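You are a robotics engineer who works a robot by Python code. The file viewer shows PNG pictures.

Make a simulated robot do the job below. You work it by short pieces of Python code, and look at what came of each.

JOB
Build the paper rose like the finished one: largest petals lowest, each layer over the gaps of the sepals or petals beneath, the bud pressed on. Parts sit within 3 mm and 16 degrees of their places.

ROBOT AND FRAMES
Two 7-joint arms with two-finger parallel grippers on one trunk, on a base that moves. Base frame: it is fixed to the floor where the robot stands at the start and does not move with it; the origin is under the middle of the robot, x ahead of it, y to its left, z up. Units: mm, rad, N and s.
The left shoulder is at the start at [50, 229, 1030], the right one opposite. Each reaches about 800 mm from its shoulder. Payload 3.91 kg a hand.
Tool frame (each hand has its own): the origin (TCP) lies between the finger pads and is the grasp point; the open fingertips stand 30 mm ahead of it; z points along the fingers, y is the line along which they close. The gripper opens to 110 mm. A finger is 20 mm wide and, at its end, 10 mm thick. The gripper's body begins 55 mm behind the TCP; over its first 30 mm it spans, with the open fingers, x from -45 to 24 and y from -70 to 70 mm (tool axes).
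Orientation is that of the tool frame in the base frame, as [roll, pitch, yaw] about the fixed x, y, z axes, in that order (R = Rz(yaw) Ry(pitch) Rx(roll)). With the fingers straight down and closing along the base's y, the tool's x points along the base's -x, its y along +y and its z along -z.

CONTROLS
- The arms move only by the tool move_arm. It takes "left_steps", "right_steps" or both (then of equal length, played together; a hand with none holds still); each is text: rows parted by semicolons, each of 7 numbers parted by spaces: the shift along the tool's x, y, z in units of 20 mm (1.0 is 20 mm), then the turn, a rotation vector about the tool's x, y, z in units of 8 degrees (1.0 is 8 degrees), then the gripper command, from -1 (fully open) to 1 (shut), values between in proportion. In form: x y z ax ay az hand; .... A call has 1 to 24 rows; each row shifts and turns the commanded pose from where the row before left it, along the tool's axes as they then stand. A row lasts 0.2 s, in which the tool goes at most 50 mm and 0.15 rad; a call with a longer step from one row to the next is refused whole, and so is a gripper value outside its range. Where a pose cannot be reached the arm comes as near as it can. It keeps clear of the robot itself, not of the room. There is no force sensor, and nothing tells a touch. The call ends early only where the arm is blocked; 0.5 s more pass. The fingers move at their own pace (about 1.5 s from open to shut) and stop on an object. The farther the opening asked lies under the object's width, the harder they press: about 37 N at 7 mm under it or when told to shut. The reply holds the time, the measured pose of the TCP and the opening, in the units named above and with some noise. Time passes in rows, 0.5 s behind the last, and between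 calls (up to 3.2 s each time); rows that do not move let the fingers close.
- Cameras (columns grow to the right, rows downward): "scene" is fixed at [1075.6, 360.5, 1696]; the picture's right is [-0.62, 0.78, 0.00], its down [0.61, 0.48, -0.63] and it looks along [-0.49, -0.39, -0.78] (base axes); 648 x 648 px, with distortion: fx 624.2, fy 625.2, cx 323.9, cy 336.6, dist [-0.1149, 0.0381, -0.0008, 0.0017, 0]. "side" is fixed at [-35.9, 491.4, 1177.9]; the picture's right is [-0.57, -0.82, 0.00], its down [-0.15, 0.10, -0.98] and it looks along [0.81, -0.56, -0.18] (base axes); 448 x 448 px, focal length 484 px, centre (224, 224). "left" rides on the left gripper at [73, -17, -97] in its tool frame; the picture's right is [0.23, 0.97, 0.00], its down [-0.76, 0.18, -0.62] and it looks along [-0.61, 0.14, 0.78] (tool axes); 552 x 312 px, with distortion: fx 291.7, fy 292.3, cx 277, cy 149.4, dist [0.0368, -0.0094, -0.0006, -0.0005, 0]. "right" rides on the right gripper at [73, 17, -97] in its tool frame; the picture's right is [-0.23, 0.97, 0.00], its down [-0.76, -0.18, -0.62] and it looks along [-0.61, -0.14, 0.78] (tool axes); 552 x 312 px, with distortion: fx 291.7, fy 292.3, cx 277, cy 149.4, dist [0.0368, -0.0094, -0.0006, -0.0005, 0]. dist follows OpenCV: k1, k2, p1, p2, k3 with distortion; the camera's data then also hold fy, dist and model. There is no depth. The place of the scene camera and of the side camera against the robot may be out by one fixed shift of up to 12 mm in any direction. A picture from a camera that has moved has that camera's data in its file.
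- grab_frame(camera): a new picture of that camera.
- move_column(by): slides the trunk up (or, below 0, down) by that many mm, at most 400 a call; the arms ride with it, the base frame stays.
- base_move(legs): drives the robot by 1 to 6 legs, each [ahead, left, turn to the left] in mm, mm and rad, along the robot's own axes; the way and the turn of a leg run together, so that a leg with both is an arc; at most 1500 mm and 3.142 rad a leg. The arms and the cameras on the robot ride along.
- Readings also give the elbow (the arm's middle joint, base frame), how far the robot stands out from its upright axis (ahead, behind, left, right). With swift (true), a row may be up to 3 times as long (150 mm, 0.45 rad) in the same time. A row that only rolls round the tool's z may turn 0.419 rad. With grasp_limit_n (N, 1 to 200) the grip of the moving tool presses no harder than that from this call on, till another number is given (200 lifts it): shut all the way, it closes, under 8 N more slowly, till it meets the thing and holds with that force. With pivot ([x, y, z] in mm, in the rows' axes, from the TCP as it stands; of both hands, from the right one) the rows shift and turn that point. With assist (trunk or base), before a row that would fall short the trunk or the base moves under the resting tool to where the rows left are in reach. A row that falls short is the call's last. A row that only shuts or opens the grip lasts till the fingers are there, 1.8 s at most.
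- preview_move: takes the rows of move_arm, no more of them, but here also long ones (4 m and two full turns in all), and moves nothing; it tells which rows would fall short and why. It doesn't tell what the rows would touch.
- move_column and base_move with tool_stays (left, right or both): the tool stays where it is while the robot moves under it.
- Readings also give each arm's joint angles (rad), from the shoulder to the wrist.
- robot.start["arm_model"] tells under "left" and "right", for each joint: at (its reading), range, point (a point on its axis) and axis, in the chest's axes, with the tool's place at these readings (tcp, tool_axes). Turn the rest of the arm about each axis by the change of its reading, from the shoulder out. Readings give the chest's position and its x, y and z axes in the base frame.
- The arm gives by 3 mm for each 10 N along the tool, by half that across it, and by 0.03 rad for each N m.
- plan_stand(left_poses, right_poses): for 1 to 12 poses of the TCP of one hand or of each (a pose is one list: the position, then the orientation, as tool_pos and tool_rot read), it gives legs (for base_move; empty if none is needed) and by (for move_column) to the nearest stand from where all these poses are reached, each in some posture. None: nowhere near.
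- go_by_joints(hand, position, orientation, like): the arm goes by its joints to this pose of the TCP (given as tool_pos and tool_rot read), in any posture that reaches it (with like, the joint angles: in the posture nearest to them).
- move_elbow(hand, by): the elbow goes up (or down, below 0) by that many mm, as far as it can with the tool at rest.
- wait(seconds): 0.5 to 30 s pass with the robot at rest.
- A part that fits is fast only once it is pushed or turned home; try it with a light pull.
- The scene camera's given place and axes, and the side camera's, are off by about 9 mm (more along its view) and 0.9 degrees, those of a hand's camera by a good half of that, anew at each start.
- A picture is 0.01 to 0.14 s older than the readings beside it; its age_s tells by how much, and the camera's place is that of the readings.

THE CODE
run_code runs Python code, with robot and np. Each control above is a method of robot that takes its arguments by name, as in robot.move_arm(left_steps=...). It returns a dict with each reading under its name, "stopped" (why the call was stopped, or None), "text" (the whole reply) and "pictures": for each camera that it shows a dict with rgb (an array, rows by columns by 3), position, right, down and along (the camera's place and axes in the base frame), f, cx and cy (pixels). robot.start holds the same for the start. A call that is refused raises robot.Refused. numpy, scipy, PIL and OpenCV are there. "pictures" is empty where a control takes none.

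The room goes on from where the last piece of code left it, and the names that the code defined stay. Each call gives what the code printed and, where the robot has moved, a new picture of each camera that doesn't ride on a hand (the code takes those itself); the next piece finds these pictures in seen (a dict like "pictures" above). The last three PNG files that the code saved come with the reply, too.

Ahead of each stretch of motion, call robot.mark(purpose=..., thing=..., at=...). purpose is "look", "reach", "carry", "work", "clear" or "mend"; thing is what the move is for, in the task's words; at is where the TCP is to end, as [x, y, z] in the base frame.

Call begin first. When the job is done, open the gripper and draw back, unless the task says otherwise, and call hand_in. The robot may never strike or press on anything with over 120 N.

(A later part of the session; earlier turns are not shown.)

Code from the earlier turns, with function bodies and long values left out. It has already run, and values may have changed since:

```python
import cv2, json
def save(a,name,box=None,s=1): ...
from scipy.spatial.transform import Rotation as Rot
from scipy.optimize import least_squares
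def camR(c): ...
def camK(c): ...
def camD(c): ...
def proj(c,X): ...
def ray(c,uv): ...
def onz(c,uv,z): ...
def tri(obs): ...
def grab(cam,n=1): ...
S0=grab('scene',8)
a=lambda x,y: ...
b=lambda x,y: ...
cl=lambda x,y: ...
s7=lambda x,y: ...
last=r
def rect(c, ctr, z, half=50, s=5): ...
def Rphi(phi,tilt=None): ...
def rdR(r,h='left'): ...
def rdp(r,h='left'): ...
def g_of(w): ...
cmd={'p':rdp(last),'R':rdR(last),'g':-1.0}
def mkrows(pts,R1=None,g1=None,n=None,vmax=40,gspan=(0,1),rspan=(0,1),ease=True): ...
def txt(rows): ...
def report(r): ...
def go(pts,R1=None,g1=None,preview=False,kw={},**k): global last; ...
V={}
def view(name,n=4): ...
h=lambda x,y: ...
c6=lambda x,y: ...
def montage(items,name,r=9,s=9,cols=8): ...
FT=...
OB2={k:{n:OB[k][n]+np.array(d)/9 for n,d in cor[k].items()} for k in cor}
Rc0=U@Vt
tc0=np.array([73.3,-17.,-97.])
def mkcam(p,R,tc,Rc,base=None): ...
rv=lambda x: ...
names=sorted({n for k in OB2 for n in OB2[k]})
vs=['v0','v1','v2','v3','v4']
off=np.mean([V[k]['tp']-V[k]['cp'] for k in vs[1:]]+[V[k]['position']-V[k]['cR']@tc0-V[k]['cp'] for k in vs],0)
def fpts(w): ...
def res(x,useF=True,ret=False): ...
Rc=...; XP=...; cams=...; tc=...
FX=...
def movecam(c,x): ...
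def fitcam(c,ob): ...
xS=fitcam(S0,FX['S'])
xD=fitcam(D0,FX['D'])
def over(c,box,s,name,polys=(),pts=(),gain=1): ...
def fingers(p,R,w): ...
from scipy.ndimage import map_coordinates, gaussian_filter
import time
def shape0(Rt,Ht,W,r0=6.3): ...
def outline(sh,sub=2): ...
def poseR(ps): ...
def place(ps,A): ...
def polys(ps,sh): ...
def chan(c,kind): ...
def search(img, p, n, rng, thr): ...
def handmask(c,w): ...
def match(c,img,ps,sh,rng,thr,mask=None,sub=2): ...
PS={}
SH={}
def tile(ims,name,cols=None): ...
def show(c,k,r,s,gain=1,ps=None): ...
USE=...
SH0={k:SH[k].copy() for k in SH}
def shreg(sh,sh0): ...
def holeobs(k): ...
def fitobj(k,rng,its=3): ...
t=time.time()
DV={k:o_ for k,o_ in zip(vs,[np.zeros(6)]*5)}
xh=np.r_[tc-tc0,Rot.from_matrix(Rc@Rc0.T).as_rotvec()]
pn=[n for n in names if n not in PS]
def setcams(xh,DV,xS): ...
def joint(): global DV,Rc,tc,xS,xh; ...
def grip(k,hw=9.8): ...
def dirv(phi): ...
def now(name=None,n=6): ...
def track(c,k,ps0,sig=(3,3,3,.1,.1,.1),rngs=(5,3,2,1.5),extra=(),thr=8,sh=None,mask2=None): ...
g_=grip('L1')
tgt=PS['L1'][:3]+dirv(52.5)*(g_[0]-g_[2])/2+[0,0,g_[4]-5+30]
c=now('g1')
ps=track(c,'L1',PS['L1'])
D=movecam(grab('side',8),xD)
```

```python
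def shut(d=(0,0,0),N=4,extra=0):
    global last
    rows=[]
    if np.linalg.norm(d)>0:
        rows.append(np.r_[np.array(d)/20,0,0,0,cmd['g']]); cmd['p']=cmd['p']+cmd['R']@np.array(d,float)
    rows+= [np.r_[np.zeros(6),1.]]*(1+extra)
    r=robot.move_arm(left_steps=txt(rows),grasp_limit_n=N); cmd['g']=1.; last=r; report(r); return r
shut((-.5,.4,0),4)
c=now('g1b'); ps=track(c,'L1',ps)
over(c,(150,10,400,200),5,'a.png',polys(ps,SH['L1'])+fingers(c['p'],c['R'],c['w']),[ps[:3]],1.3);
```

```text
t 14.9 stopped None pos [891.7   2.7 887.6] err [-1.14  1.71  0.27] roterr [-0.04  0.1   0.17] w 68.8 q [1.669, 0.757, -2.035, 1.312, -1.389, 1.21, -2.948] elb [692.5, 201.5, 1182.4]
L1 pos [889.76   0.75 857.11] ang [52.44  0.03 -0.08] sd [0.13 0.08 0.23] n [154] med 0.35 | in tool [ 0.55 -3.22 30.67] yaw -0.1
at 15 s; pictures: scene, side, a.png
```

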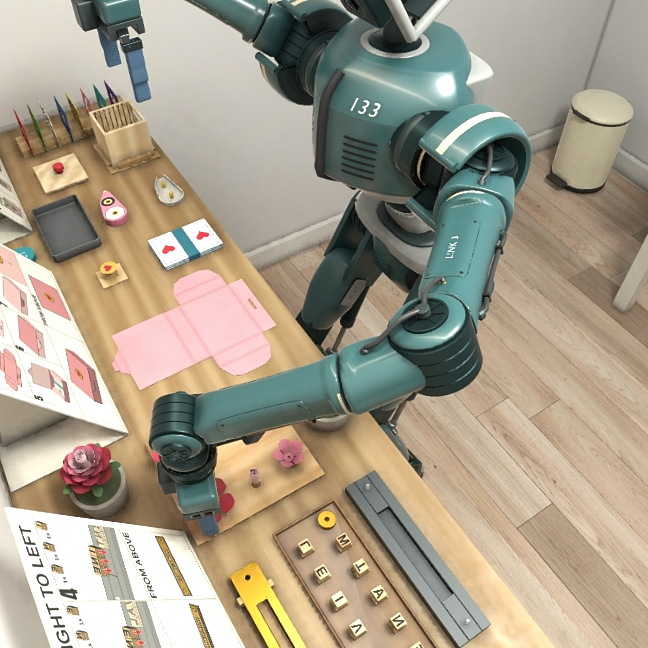

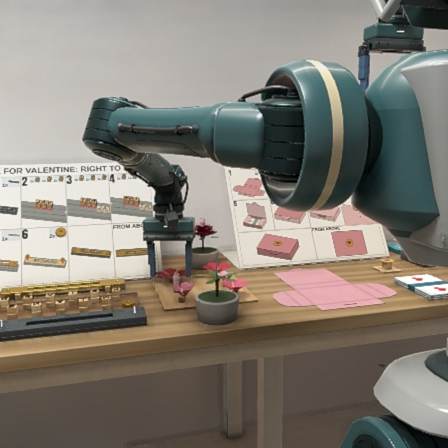

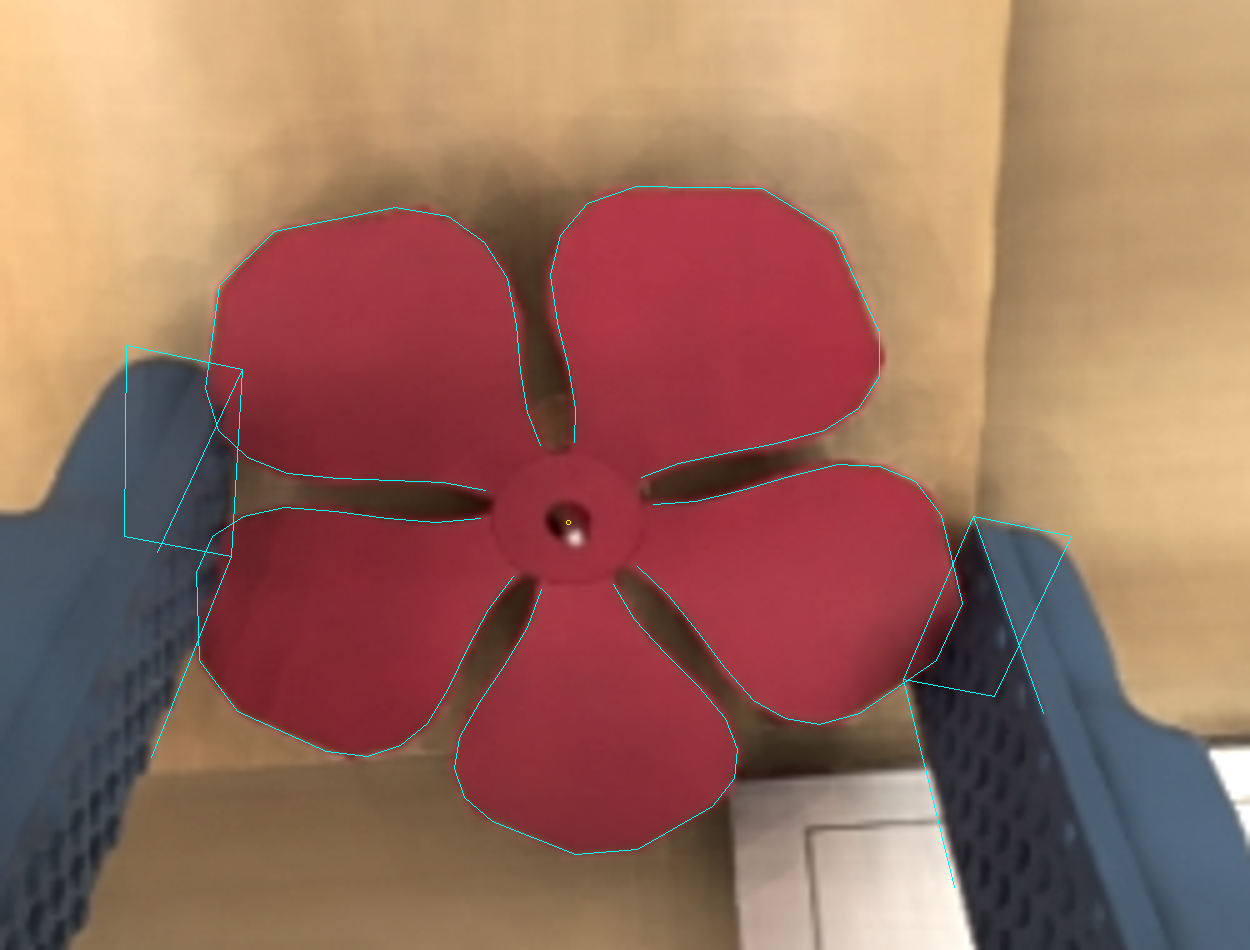

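```python
def intool(c,ps): return c['R'].T@(ps[:3]-c['p']), c['R'].T@poseR(ps)
def fromtool(c,T):
    R=c['R']@T[1]; z=R[:,2]; ax=np.cross([0,0,1.],z); tl=ax/(np.linalg.norm(ax)+1e-12)*np.arccos(np.clip(z[2],-1,1)); Rz_=rv(tl).T@R
    return np.r_[c['p']+c['R']@T[0],np.arctan2(Rz_[1,0],Rz_[0,0]),tl[:2]]
HT=intool(c,ps)
STEM=np.array([658.25,33.67,914.8]); PINTOP=944.3; SEPANG=53.25
Rp=Rphi(89.3); hov=np.r_[STEM[:2],953.]-Rp@HT[0]; print(hov)
robot.mark(purpose='carry',thing='largest petal layer',at=[float(x) for x in (np.r_[STEM[:2],918.]-Rp@HT[0])])
p0=cmd['p'].copy(); e=hov-off
pts=[p0+[0,0,8],p0+[0,0,18],p0+[-18,2,55],(p0+e)/2*[1,1,0]+[10,0,990],e+[25,-3,10],e]
go(pts,Rp,preview=True,n=16,rspan=(.12,.95))
go(pts,Rp,n=16,rspan=(.12,.95))
c=now('h1'); ps=track(c,'L1',fromtool(c,HT))
def pinl(): return [np.array([np.r_[STEM[:2],STEM[2]],np.r_[STEM[:2],PINTOP]])]
over(c,(150,0,400,220),5,'a.png',polys(ps,SH['L1'])+polys(PS['sep'],SH['sep'])+pinl(),[ps[:3]],1.1)
S=movecam(grab('scene',8),xS); D=movecam(grab('side',8),xD)
tile([over(S,(290,335,370,435),8,None,pinl(),[ps[:3]]),over(D,(180,230,260,330),8,None,pinl(),[ps[:3]])],'b.png')
```

```text
[658.84  36.88 983.67]
every row is in reach
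t 18.6 stopped None pos [657.4  37.  983.3] err [-1.38  2.05 -0.1 ] roterr [ 0.03 -0.06 -0.02] w 69.3 q [2.016, 1.257, -2.042, 2.384, -1.511, 1.442, -1.723] elb [597.0, 326.6, 1208.4]
L1 pos [657.64  33.58 952.69] ang [89.12  0.02  0.04] sd [0.15 0.05 0.25] n [147] med 0.25 | in tool [ 0.63 -3.27 30.67] yaw -0.2
at 19 s; pictures: scene, side, a.png, b.png
```

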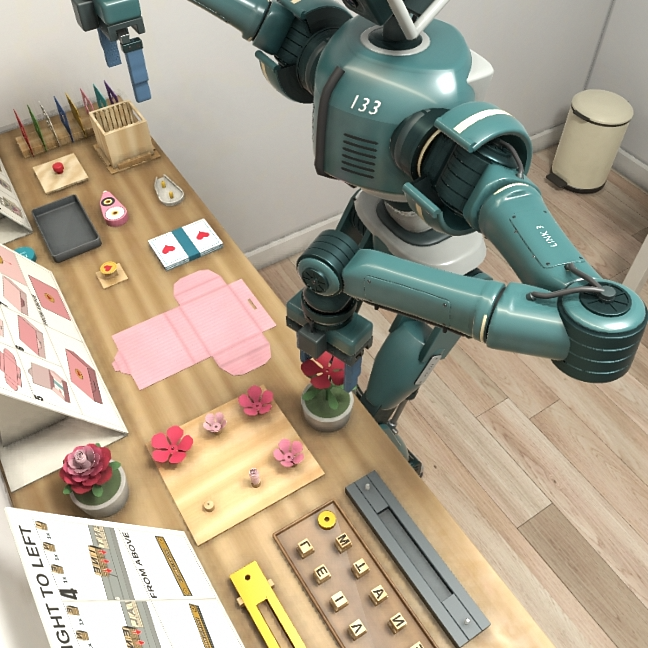

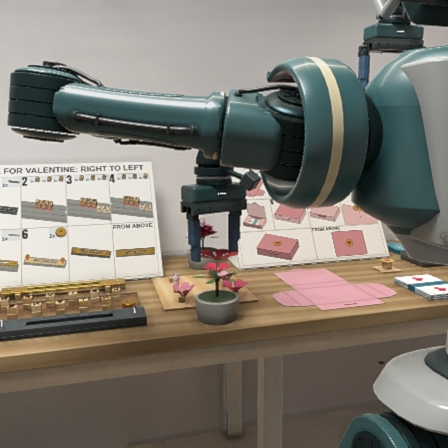

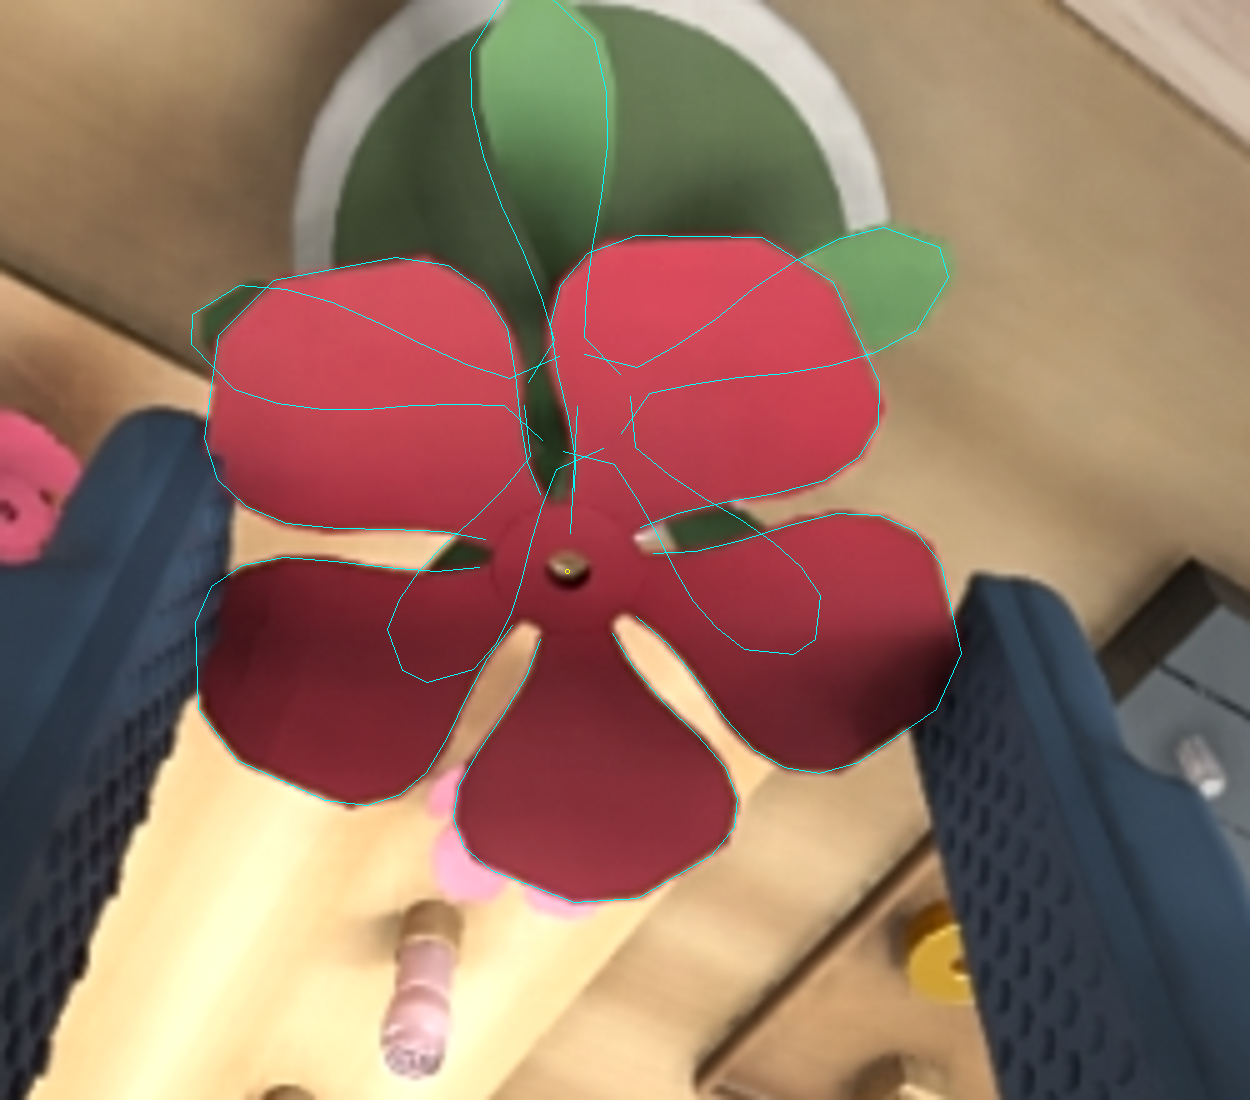

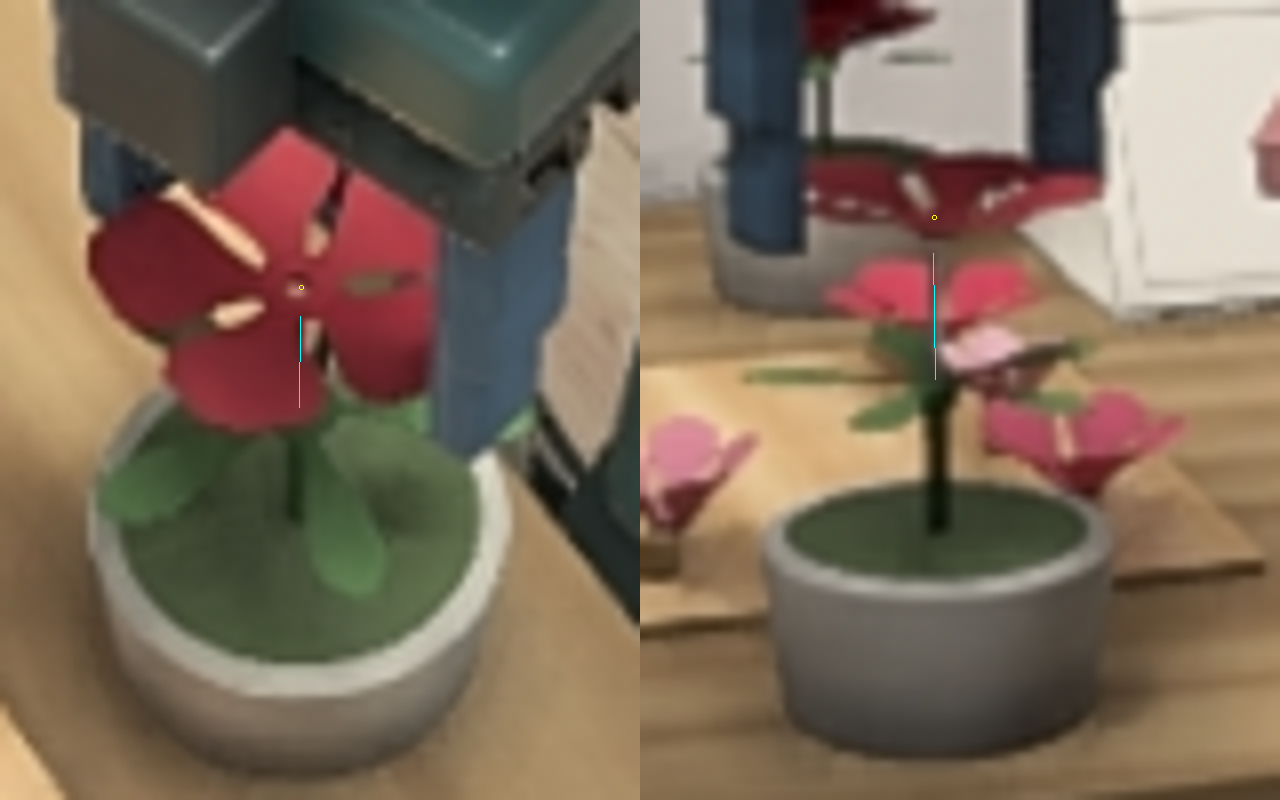

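```python
TH=np.linspace(0,2*np.pi,120,endpoint=False)
def circ(x): return np.c_[x[0]+x[3]*np.cos(TH),x[1]+x[3]*np.sin(TH),np.full(len(TH),x[2])]
def mcirc(c,x,rng,mask=None,thr=12):
    X=circ(x); p=proj(c,X); t=np.roll(p,-1,0)-np.roll(p,1,0); t/=np.linalg.norm(t,axis=1)[:,None]; n=np.c_[-t[:,1],t[:,0]]
    n*=np.sign((n*(proj(c,x[:3])-p)).sum(1))[:,None]   # inward: bright rim -> dark soil
    B=c['rgb'][...,2].astype(float); q,ok,gm=search(B,p,n,rng,thr)
    col=lambda P_:np.stack([map_coordinates(c['rgb'][...,j].astype(float),[P_[:,1],P_[:,0]],order=1,mode='nearest') for j in range(3)],1)
    ci=col(q+2*n); co=col(q-1.5*n)
    ok&=(ci[:,1]>ci[:,0])&(ci[:,1]>ci[:,2]*1.1)&(np.ptp(co,axis=1)<.2*co.max(1))&(co[:,2]>ci[:,2]*1.4)
    if mask is not None: ok&=mask[np.clip(q[:,1].round().astype(int),0,mask.shape[0]-1),np.clip(q[:,0].round().astype(int),0,mask.shape[1]-1)]==0
    return np.where(ok)[0],q[ok],n[ok]
RIM=np.array([658.2,33.7,880,34.])
for rng in (6,4,2,1.5):
    M=[(cams[k],)+mcirc(cams[k],RIM,rng if k!='S' else max(1.5,rng/2)) for k in('v1','v2','S','v0')]
    o=least_squares(lambda x:np.concatenate([((proj(c_,circ(x)[i])-q)*n).sum(1)/.3 for c_,i,q,n in M if len(i)]),RIM,loss='soft_l1'); RIM=o.x
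print('rim',RIM,[len(m[1]) for m in M],np.median(np.abs(o.fun))*.3)
def laymask(c,k,ps,dil=5):
    m=np.zeros(c['rgb'].shape[:2],np.uint8)
    for P_ in polys(ps,SH[k]): cv2.fillPoly(m,[proj(c,np.r_[P_,[ps[:3]]]).round().astype(np.int32)],1)
    return cv2.dilate(m,np.ones((dil,dil),np.uint8))
def locate(c,held=None,stack=(),others=(),useRim=True,useSep=True):
    # refine the hand's pose against things standing still
    base=c['mask']|(laymask(c,held[0],held[1]) if held else 0); x=np.zeros(6)
    mk=lambda x:mkcam(c['p']+x[:3],rv(x[3:])@c['R'],tc,Rc,c)
    chan(c,'g');chan(c,'m')
    for rng in (4,2.5,1.5):
        cc=mk(x); M=[]; m=base.copy(); lab=[]
        for k in stack[::-1]:
            i,q,n=match(cc,chan(c,'m'),PS[k],SH[k],rng,8,m); M.append((place(PS[k],outline(SH[k])[0])[i],q,n)); m=m|laymask(cc,k,PS[k]); lab.append(k)
        if useSep:
            i,q,n=match(cc,chan(c,'g'),PS['sep'],SH['sep'],rng,6,m,4); M.append((place(PS['sep'],outline(SH['sep'],4)[0])[i],q,n)); lab.append('sep')
        m=m|laymask(cc,'sep',PS['sep'])
        if useRim: i,q,n=mcirc(cc,RIM,rng,m); M.append((circ(RIM)[i],q,n)); lab.append('rim')
        for k in others:
            i,q,n=match(cc,chan(c,'m'),PS[k],SH[k],rng,8,m); M.append((place(PS[k],outline(SH[k])[0])[i],q,n)); lab.append(k)
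        f=lambda x:np.concatenate([((proj(mk(x),X)-q)*n).sum(1)/.5 for X,q,n in M if len(X)]+[x[:3]/.5,x[3:]/.0015])
        o=least_squares(f,x,loss='soft_l1',x_scale='jac'); x=o.x
    print('locate',x[:3],np.degrees(x[3:]),dict(zip(lab,[len(m_[0]) for m_ in M])),'med %.2f'%(np.median(np.abs(o.fun))*.5))
    d=mk(x); d['p']=c['p']+x[:3]; d['R']=rv(x[3:])@c['R']; return d
HT=intool(c,ps)
c2=locate(c,('L1',ps),others=('L3','L4')); ps2=fromtool(c2,HT); print('hole (hand cam)',ps2[:3],'minus stem',ps2[:2]-STEM[:2])
def gripmask(S,p,R,w):
    m=np.zeros(S['rgb'].shape[:2],np.uint8)
    bx=[((-45,24),(-70,70),(-85,-55)),((-50,30),(-65,65),(-150,-85)),((-11,11),(w/2,w/2+15),(-55,30))]
    for b_ in bx:
        B=np.array([[x,y,z] for x in b_[0] for y in b_[1] for z in b_[2]]); cv2.fillConvexPoly(m,cv2.convexHull(proj(S,p+B@R.T).round().astype(np.int32)),1)
    return cv2.dilate(m,np.ones((3,3),np.uint8))
S['mask']=gripmask(S,c2['p'],c2['R'],c['w']); S['p']=c2['p'];S['R']=c2['R']
ps3=track(S,'L1',ps2,sig=(3,3,.05,.01,.002,.002),rngs=(2,1.5))
ps4=track(c2,'L1',ps2,extra=(S,),rngs=(2,1.5))
over(c2,(150,0,400,220),5,'a.png',polys(ps2,SH['L1'])+polys(PS['sep'],SH['sep'])+pinl()+[circ(RIM)],[ps2[:3]],1.1)
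over(S,(295,345,360,430),14,'b.png',polys(ps2,SH['L1'])+polys(PS['sep'],SH['sep'])+[circ(RIM)],[ps2[:3]]);
```

```text
rim [658.25  33.7  879.8   34.72] [92, 57, 89, 29] 0.061523192351049825
locate [ 0.41 -0.77  0.69] [-0.04 -0.04 -0.08] {'sep': 64, 'rim': 39, 'L3': 70, 'L4': 32} med 0.12
hole (hand cam) [658.06  32.79 953.38] minus stem [-0.19 -0.88]
L1 pos [658.06  32.68 953.38] ang [89.71  0.   -0.02] sd [0.17 0.27 0.05] n [81] med 0.28 | in tool [ 0.63 -3.39 30.67] yaw 0.5
L1 pos [658.08  32.79 953.34] ang [89.16  0.24 -0.05] sd [0.09 0.04 0.15] n [147, 81] med 0.25 | in tool [ 0.61 -3.27 30.7 ] yaw -0.1
at 19 s; pictures: a.png, b.png
```

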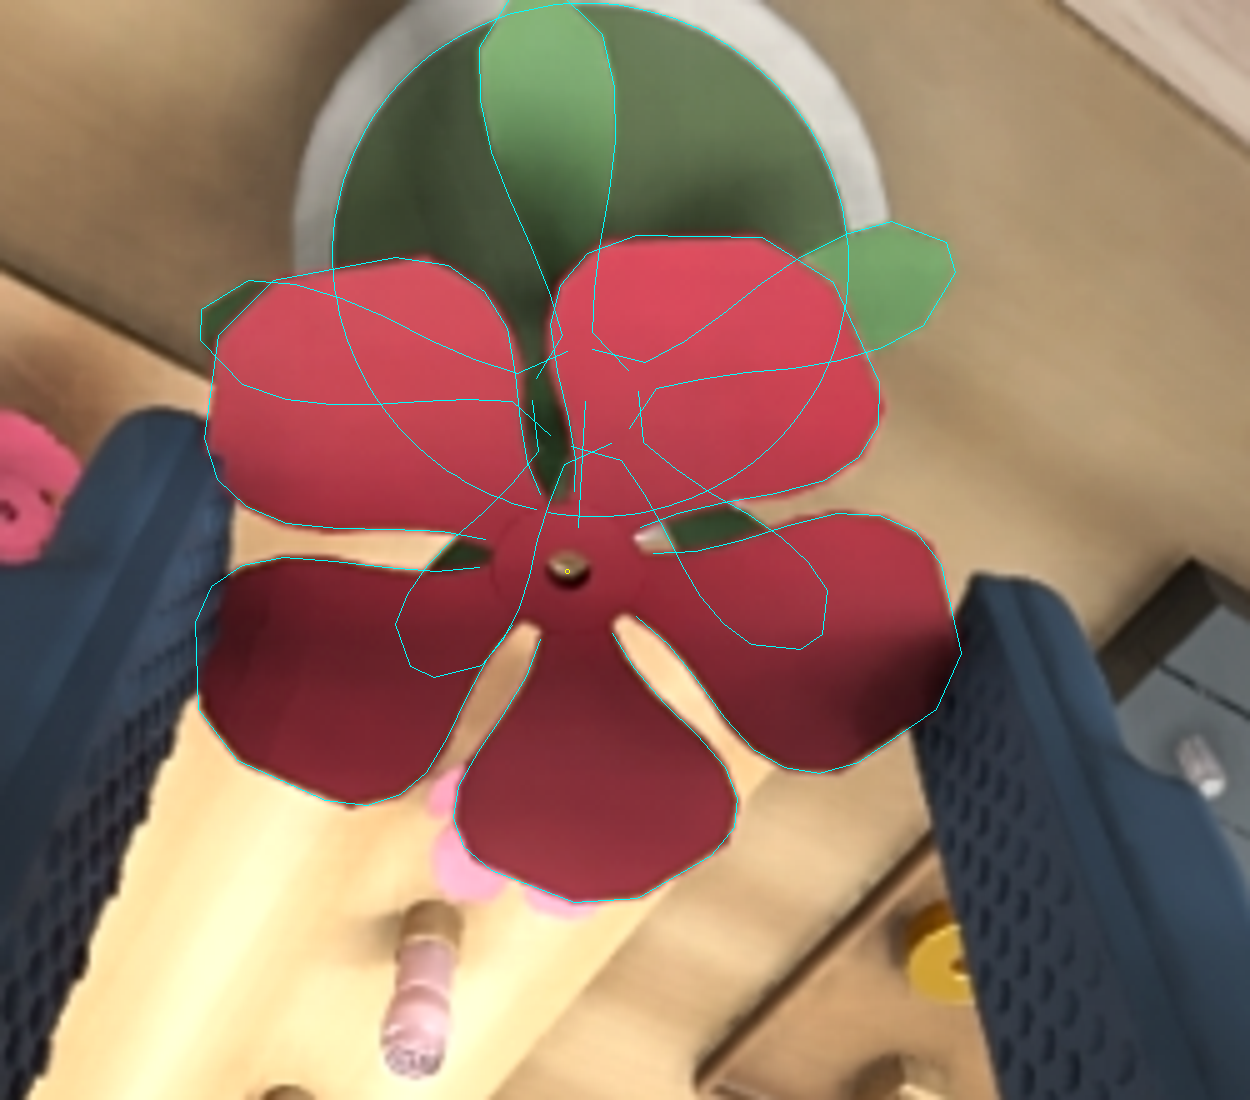

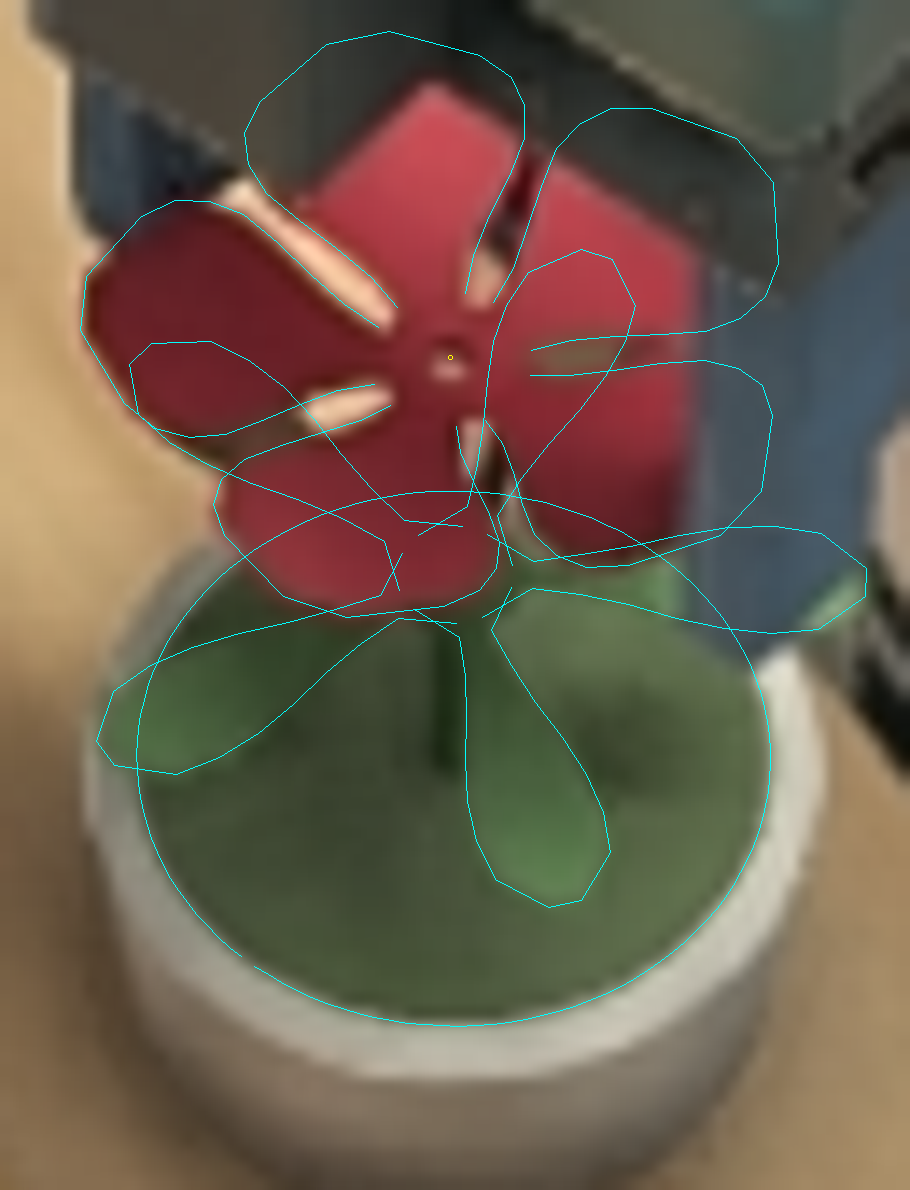

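```python
def check(name,k,stack=(),others=('L3','L4'),scene=True,zoom=True):
    global c,c2,ps2,HT,S
    c=now(name); ps=track(c,k,fromtool(c,HT)); HT=intool(c,ps)
    c2=locate(c,(k,ps),stack=stack,others=others); cams[name]=c2; ps2=fromtool(c2,HT); print('HOLE',ps2[:3],np.degrees(ps2[3:]),'minus stem',ps2[:2]-STEM[:2],'| tool-cmd',c2['p']-cmd['p'])
    S=movecam(grab('scene',8),xS); S['mask']=gripmask(S,c2['p'],c2['R'],c['w']); S['p']=c2['p'];S['R']=c2['R']
    if scene: track(S,k,ps2,sig=(3,3,.05,.01,.002,.002),rngs=(2,1.5))
    D=movecam(grab('side',8),xD)
    q=proj(c2,ps2[:3])[0].round().astype(int); tip=[np.r_[STEM[:2],PINTOP]]
    tile([over(c2,(q[0]-100,max(0,q[1]-115),q[0]+100,max(0,q[1]-115)+200),4,None,polys(ps2,SH[k])+[circ(RIM)],[ps2[:3]],1.1),over(c2,(q[0]-20,q[1]-25,q[0]+20,q[1]+25),16,None,[],tip,1.4)],'a.png')
    tile([over(S,(295,350,360,425),10,None),over(D,(185,235,250,310),10,None)],'b.png')
d=np.r_[STEM[:2]-[658.07,32.75],946.3-953.35]
go([cmd['p']+d*[1,1,.45],cmd['p']+d],n=3)
check('h1b','L1')
```

```text
t 19.4 stopped None pos [658.3  38.6 977. ] err [-0.66  2.73  0.65] roterr [ 0.03 -0.06 -0.02] w 69.3 q [1.998, 1.26, -2.053, 2.384, -1.534, 1.429, -1.724] elb [596.7, 326.8, 1210.1]
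L1 pos [658.07  34.78 946.21] ang [89.13 -0.01  0.16] sd [0.15 0.05 0.26] n [147] med 0.27 | in tool [ 0.65 -3.3  30.62] yaw -0.2
locate [-0.39 -0.63  0.4 ] [ 0.03  0.03 -0.11] {'sep': 60, 'rim': 43, 'L3': 71, 'L4': 48} med 0.11
HOLE [657.65  34.16 946.61] [89.01  0.02  0.19] minus stem [-0.6   0.49] | tool-cmd [-0.61  1.56  0.88]
L1 pos [657.65  34.21 946.61] ang [89.28  0.03  0.18] sd [0.17 0.24 0.05] n [75] med 0.25 | in tool [ 0.66 -3.25 30.63] yaw 0.1
at 19 s; pictures: scene, side, a.png, b.png
```

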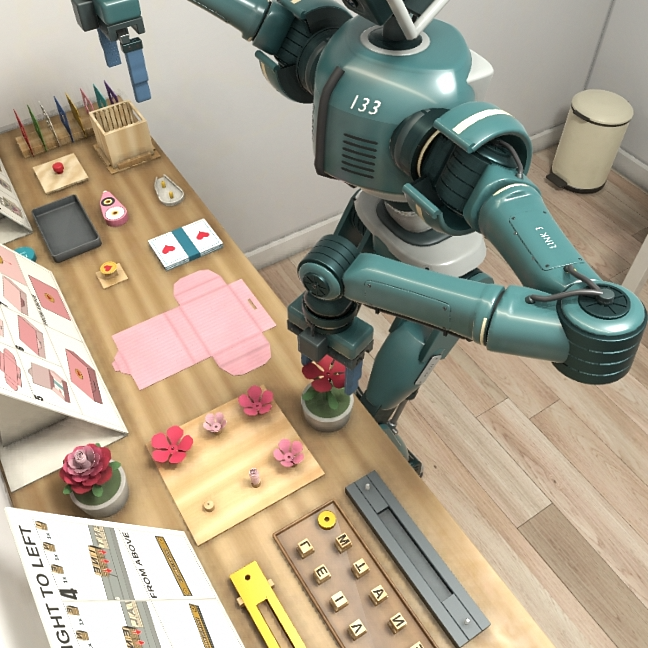

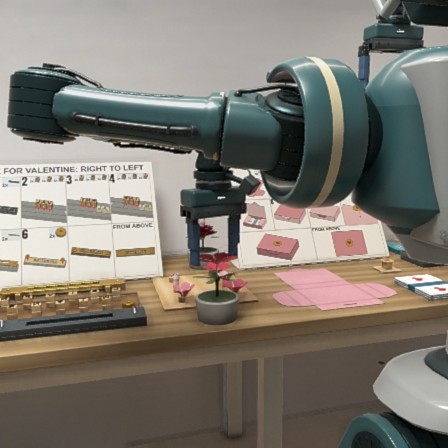

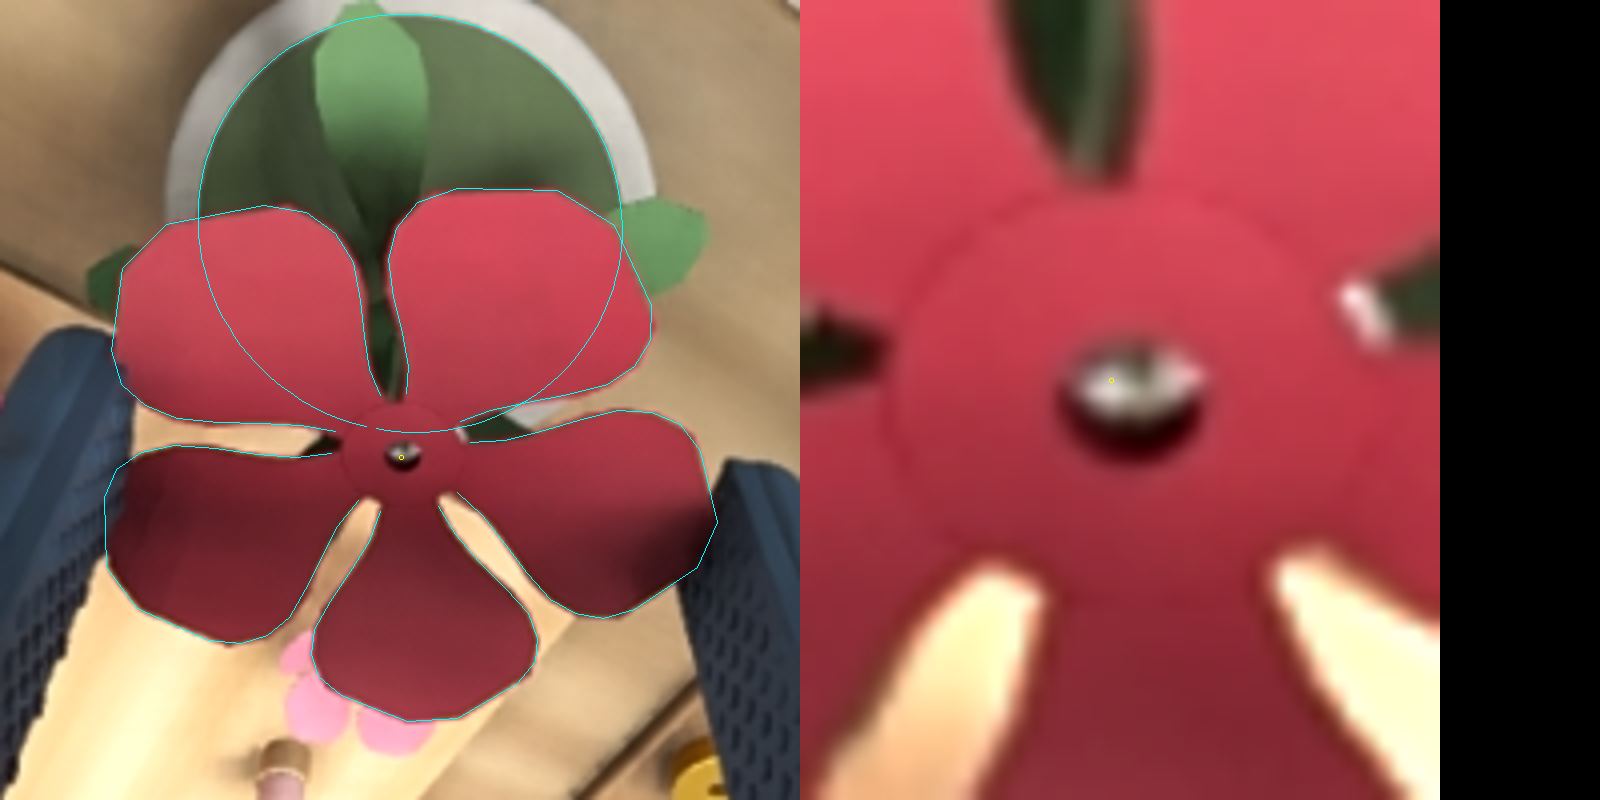

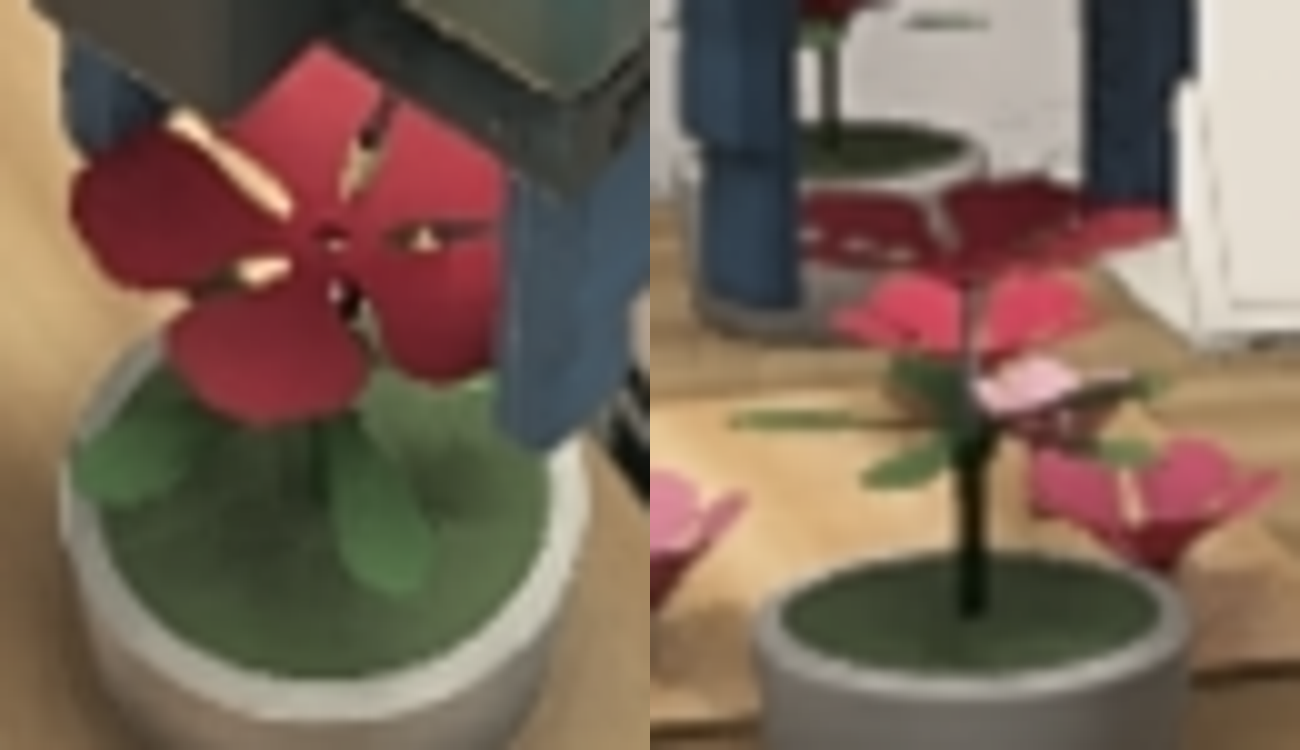

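```python
d=np.r_[(STEM[:2]-ps2[:2])*.8,-8]
go([cmd['p']+d*[1,1,.2],cmd['p']+d],n=4)
check('h1c','L1')
```

```text
t 20.6 stopped None pos [658.2  37.1 968.1] err [-1.24  1.63 -0.25] roterr [ 0.03 -0.06 -0.02] w 69.3 q [1.976, 1.255, -2.063, 2.382, -1.562, 1.408, -1.719] elb [599.8, 326.5, 1207.6]
L1 pos [657.96  34.25 937.66] ang [89.14  0.05 -0.05] sd [0.18 0.06 0.3 ] n [150] med 0.29 | in tool [ 0.54 -3.23 30.76] yaw -0.2
locate [ 0.26 -0.79  0.03] [ 0.02 -0.03 -0.11] {'sep': 56, 'rim': 45, 'L3': 68, 'L4': 69} med 0.11
HOLE [658.22  33.47 937.69] [89.03  0.06 -0.08] minus stem [-0.03 -0.2 ] | tool-cmd [-0.64  1.21  0.1 ]
L1 pos [658.26  33.47 937.69] ang [89.26  0.08 -0.09] sd [0.16 0.21 0.05] n [77] med 0.20 | in tool [ 0.51 -3.24 30.76] yaw 0.1
at 21 s; pictures: scene, side, a.png, b.png
```

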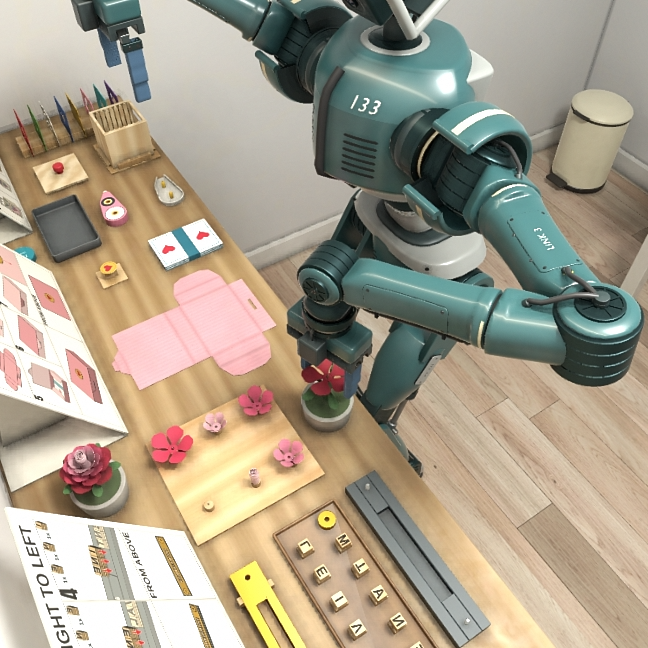

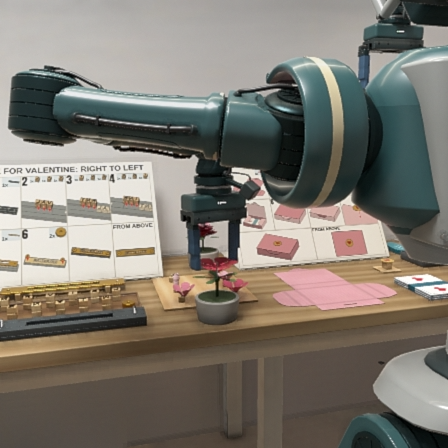

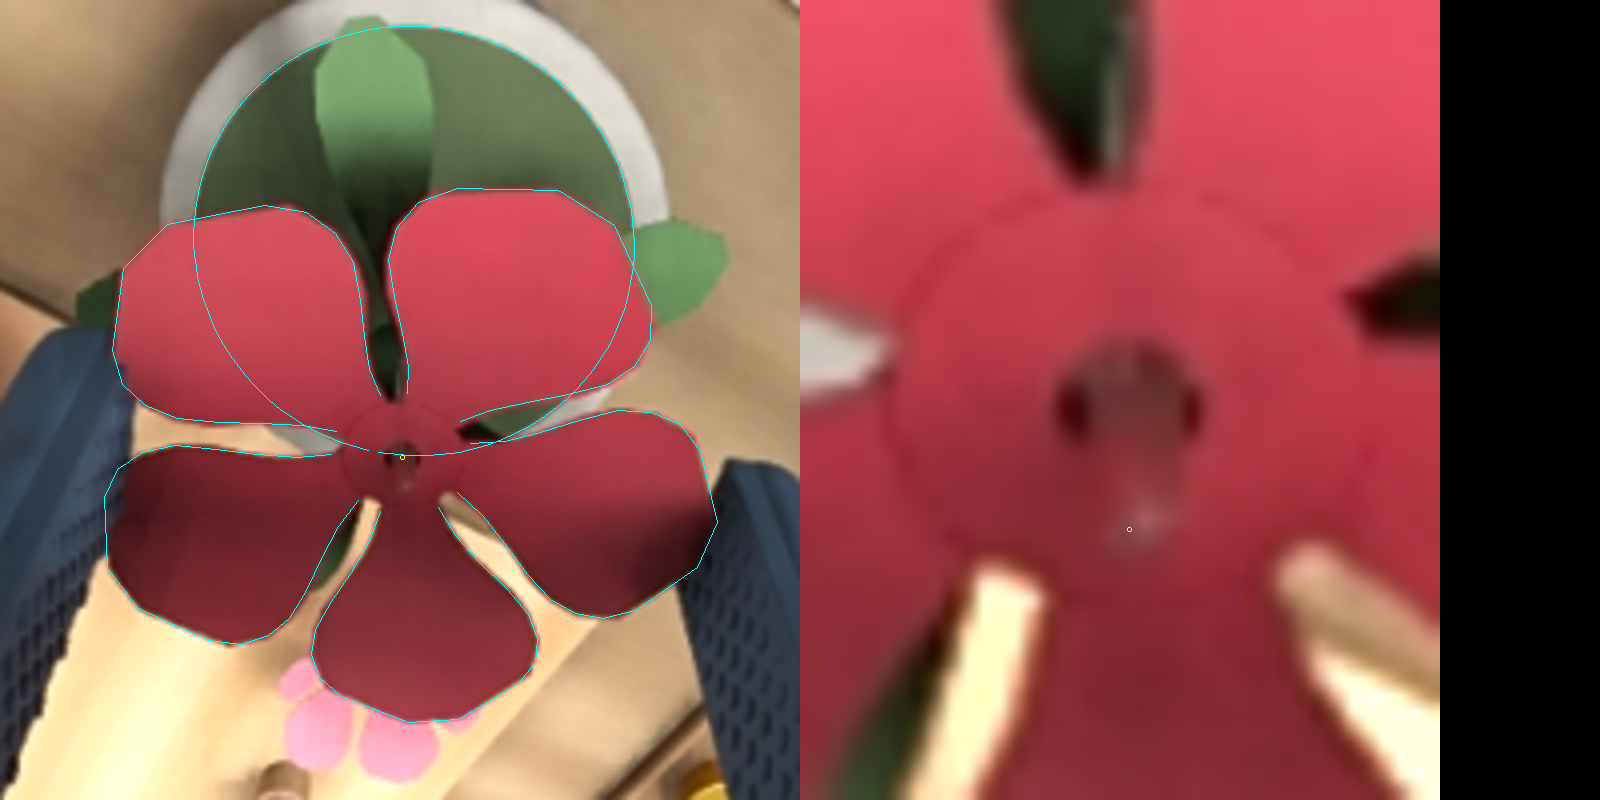

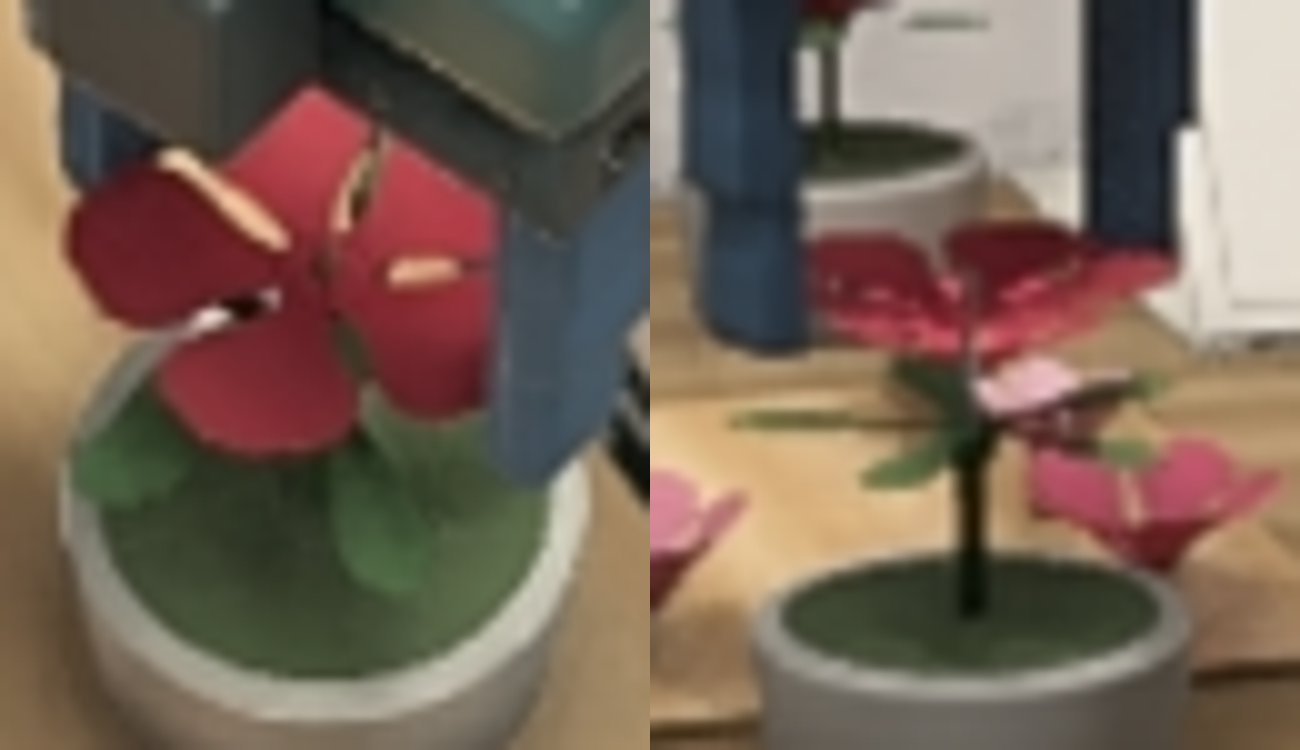

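```python
d=np.r_[(STEM[:2]-ps2[:2])*.8,918.9-ps2[2]]
go([cmd['p']+d],n=5)
check('h1d','L1')
```

```text
t 22.0 stopped None pos [658.8  38.2 950.5] err [-0.66  2.57  0.94] roterr [ 0.03 -0.06 -0.02] w 69.3 q [1.925, 1.248, -2.086, 2.377, -1.621, 1.368, -1.709] elb [603.7, 325.4, 1200.0]
L1 pos [658.82  34.36 919.34] ang [89.03  0.06 -0.14] sd [0.18 0.06 0.29] n [152] med 0.42 | in tool [ 0.55 -3.26 30.75] yaw -0.2
locate [-0.65 -1.02  0.29] [ 0.08  0.02 -0.12] {'sep': 69, 'rim': 39, 'L3': 62, 'L4': 119} med 0.15
HOLE [658.15  33.39 919.63] [88.91  0.14 -0.12] minus stem [-0.1  -0.28] | tool-cmd [-0.71  0.97  0.82]
L1 pos [658.42  33.66 919.63] ang [89.    0.15 -0.13] sd [0.14 0.2  0.05] n [73] med 0.12 | in tool [ 0.28 -2.99 30.75] yaw -0.2
at 22 s; pictures: scene, side, a.png, b.png
```

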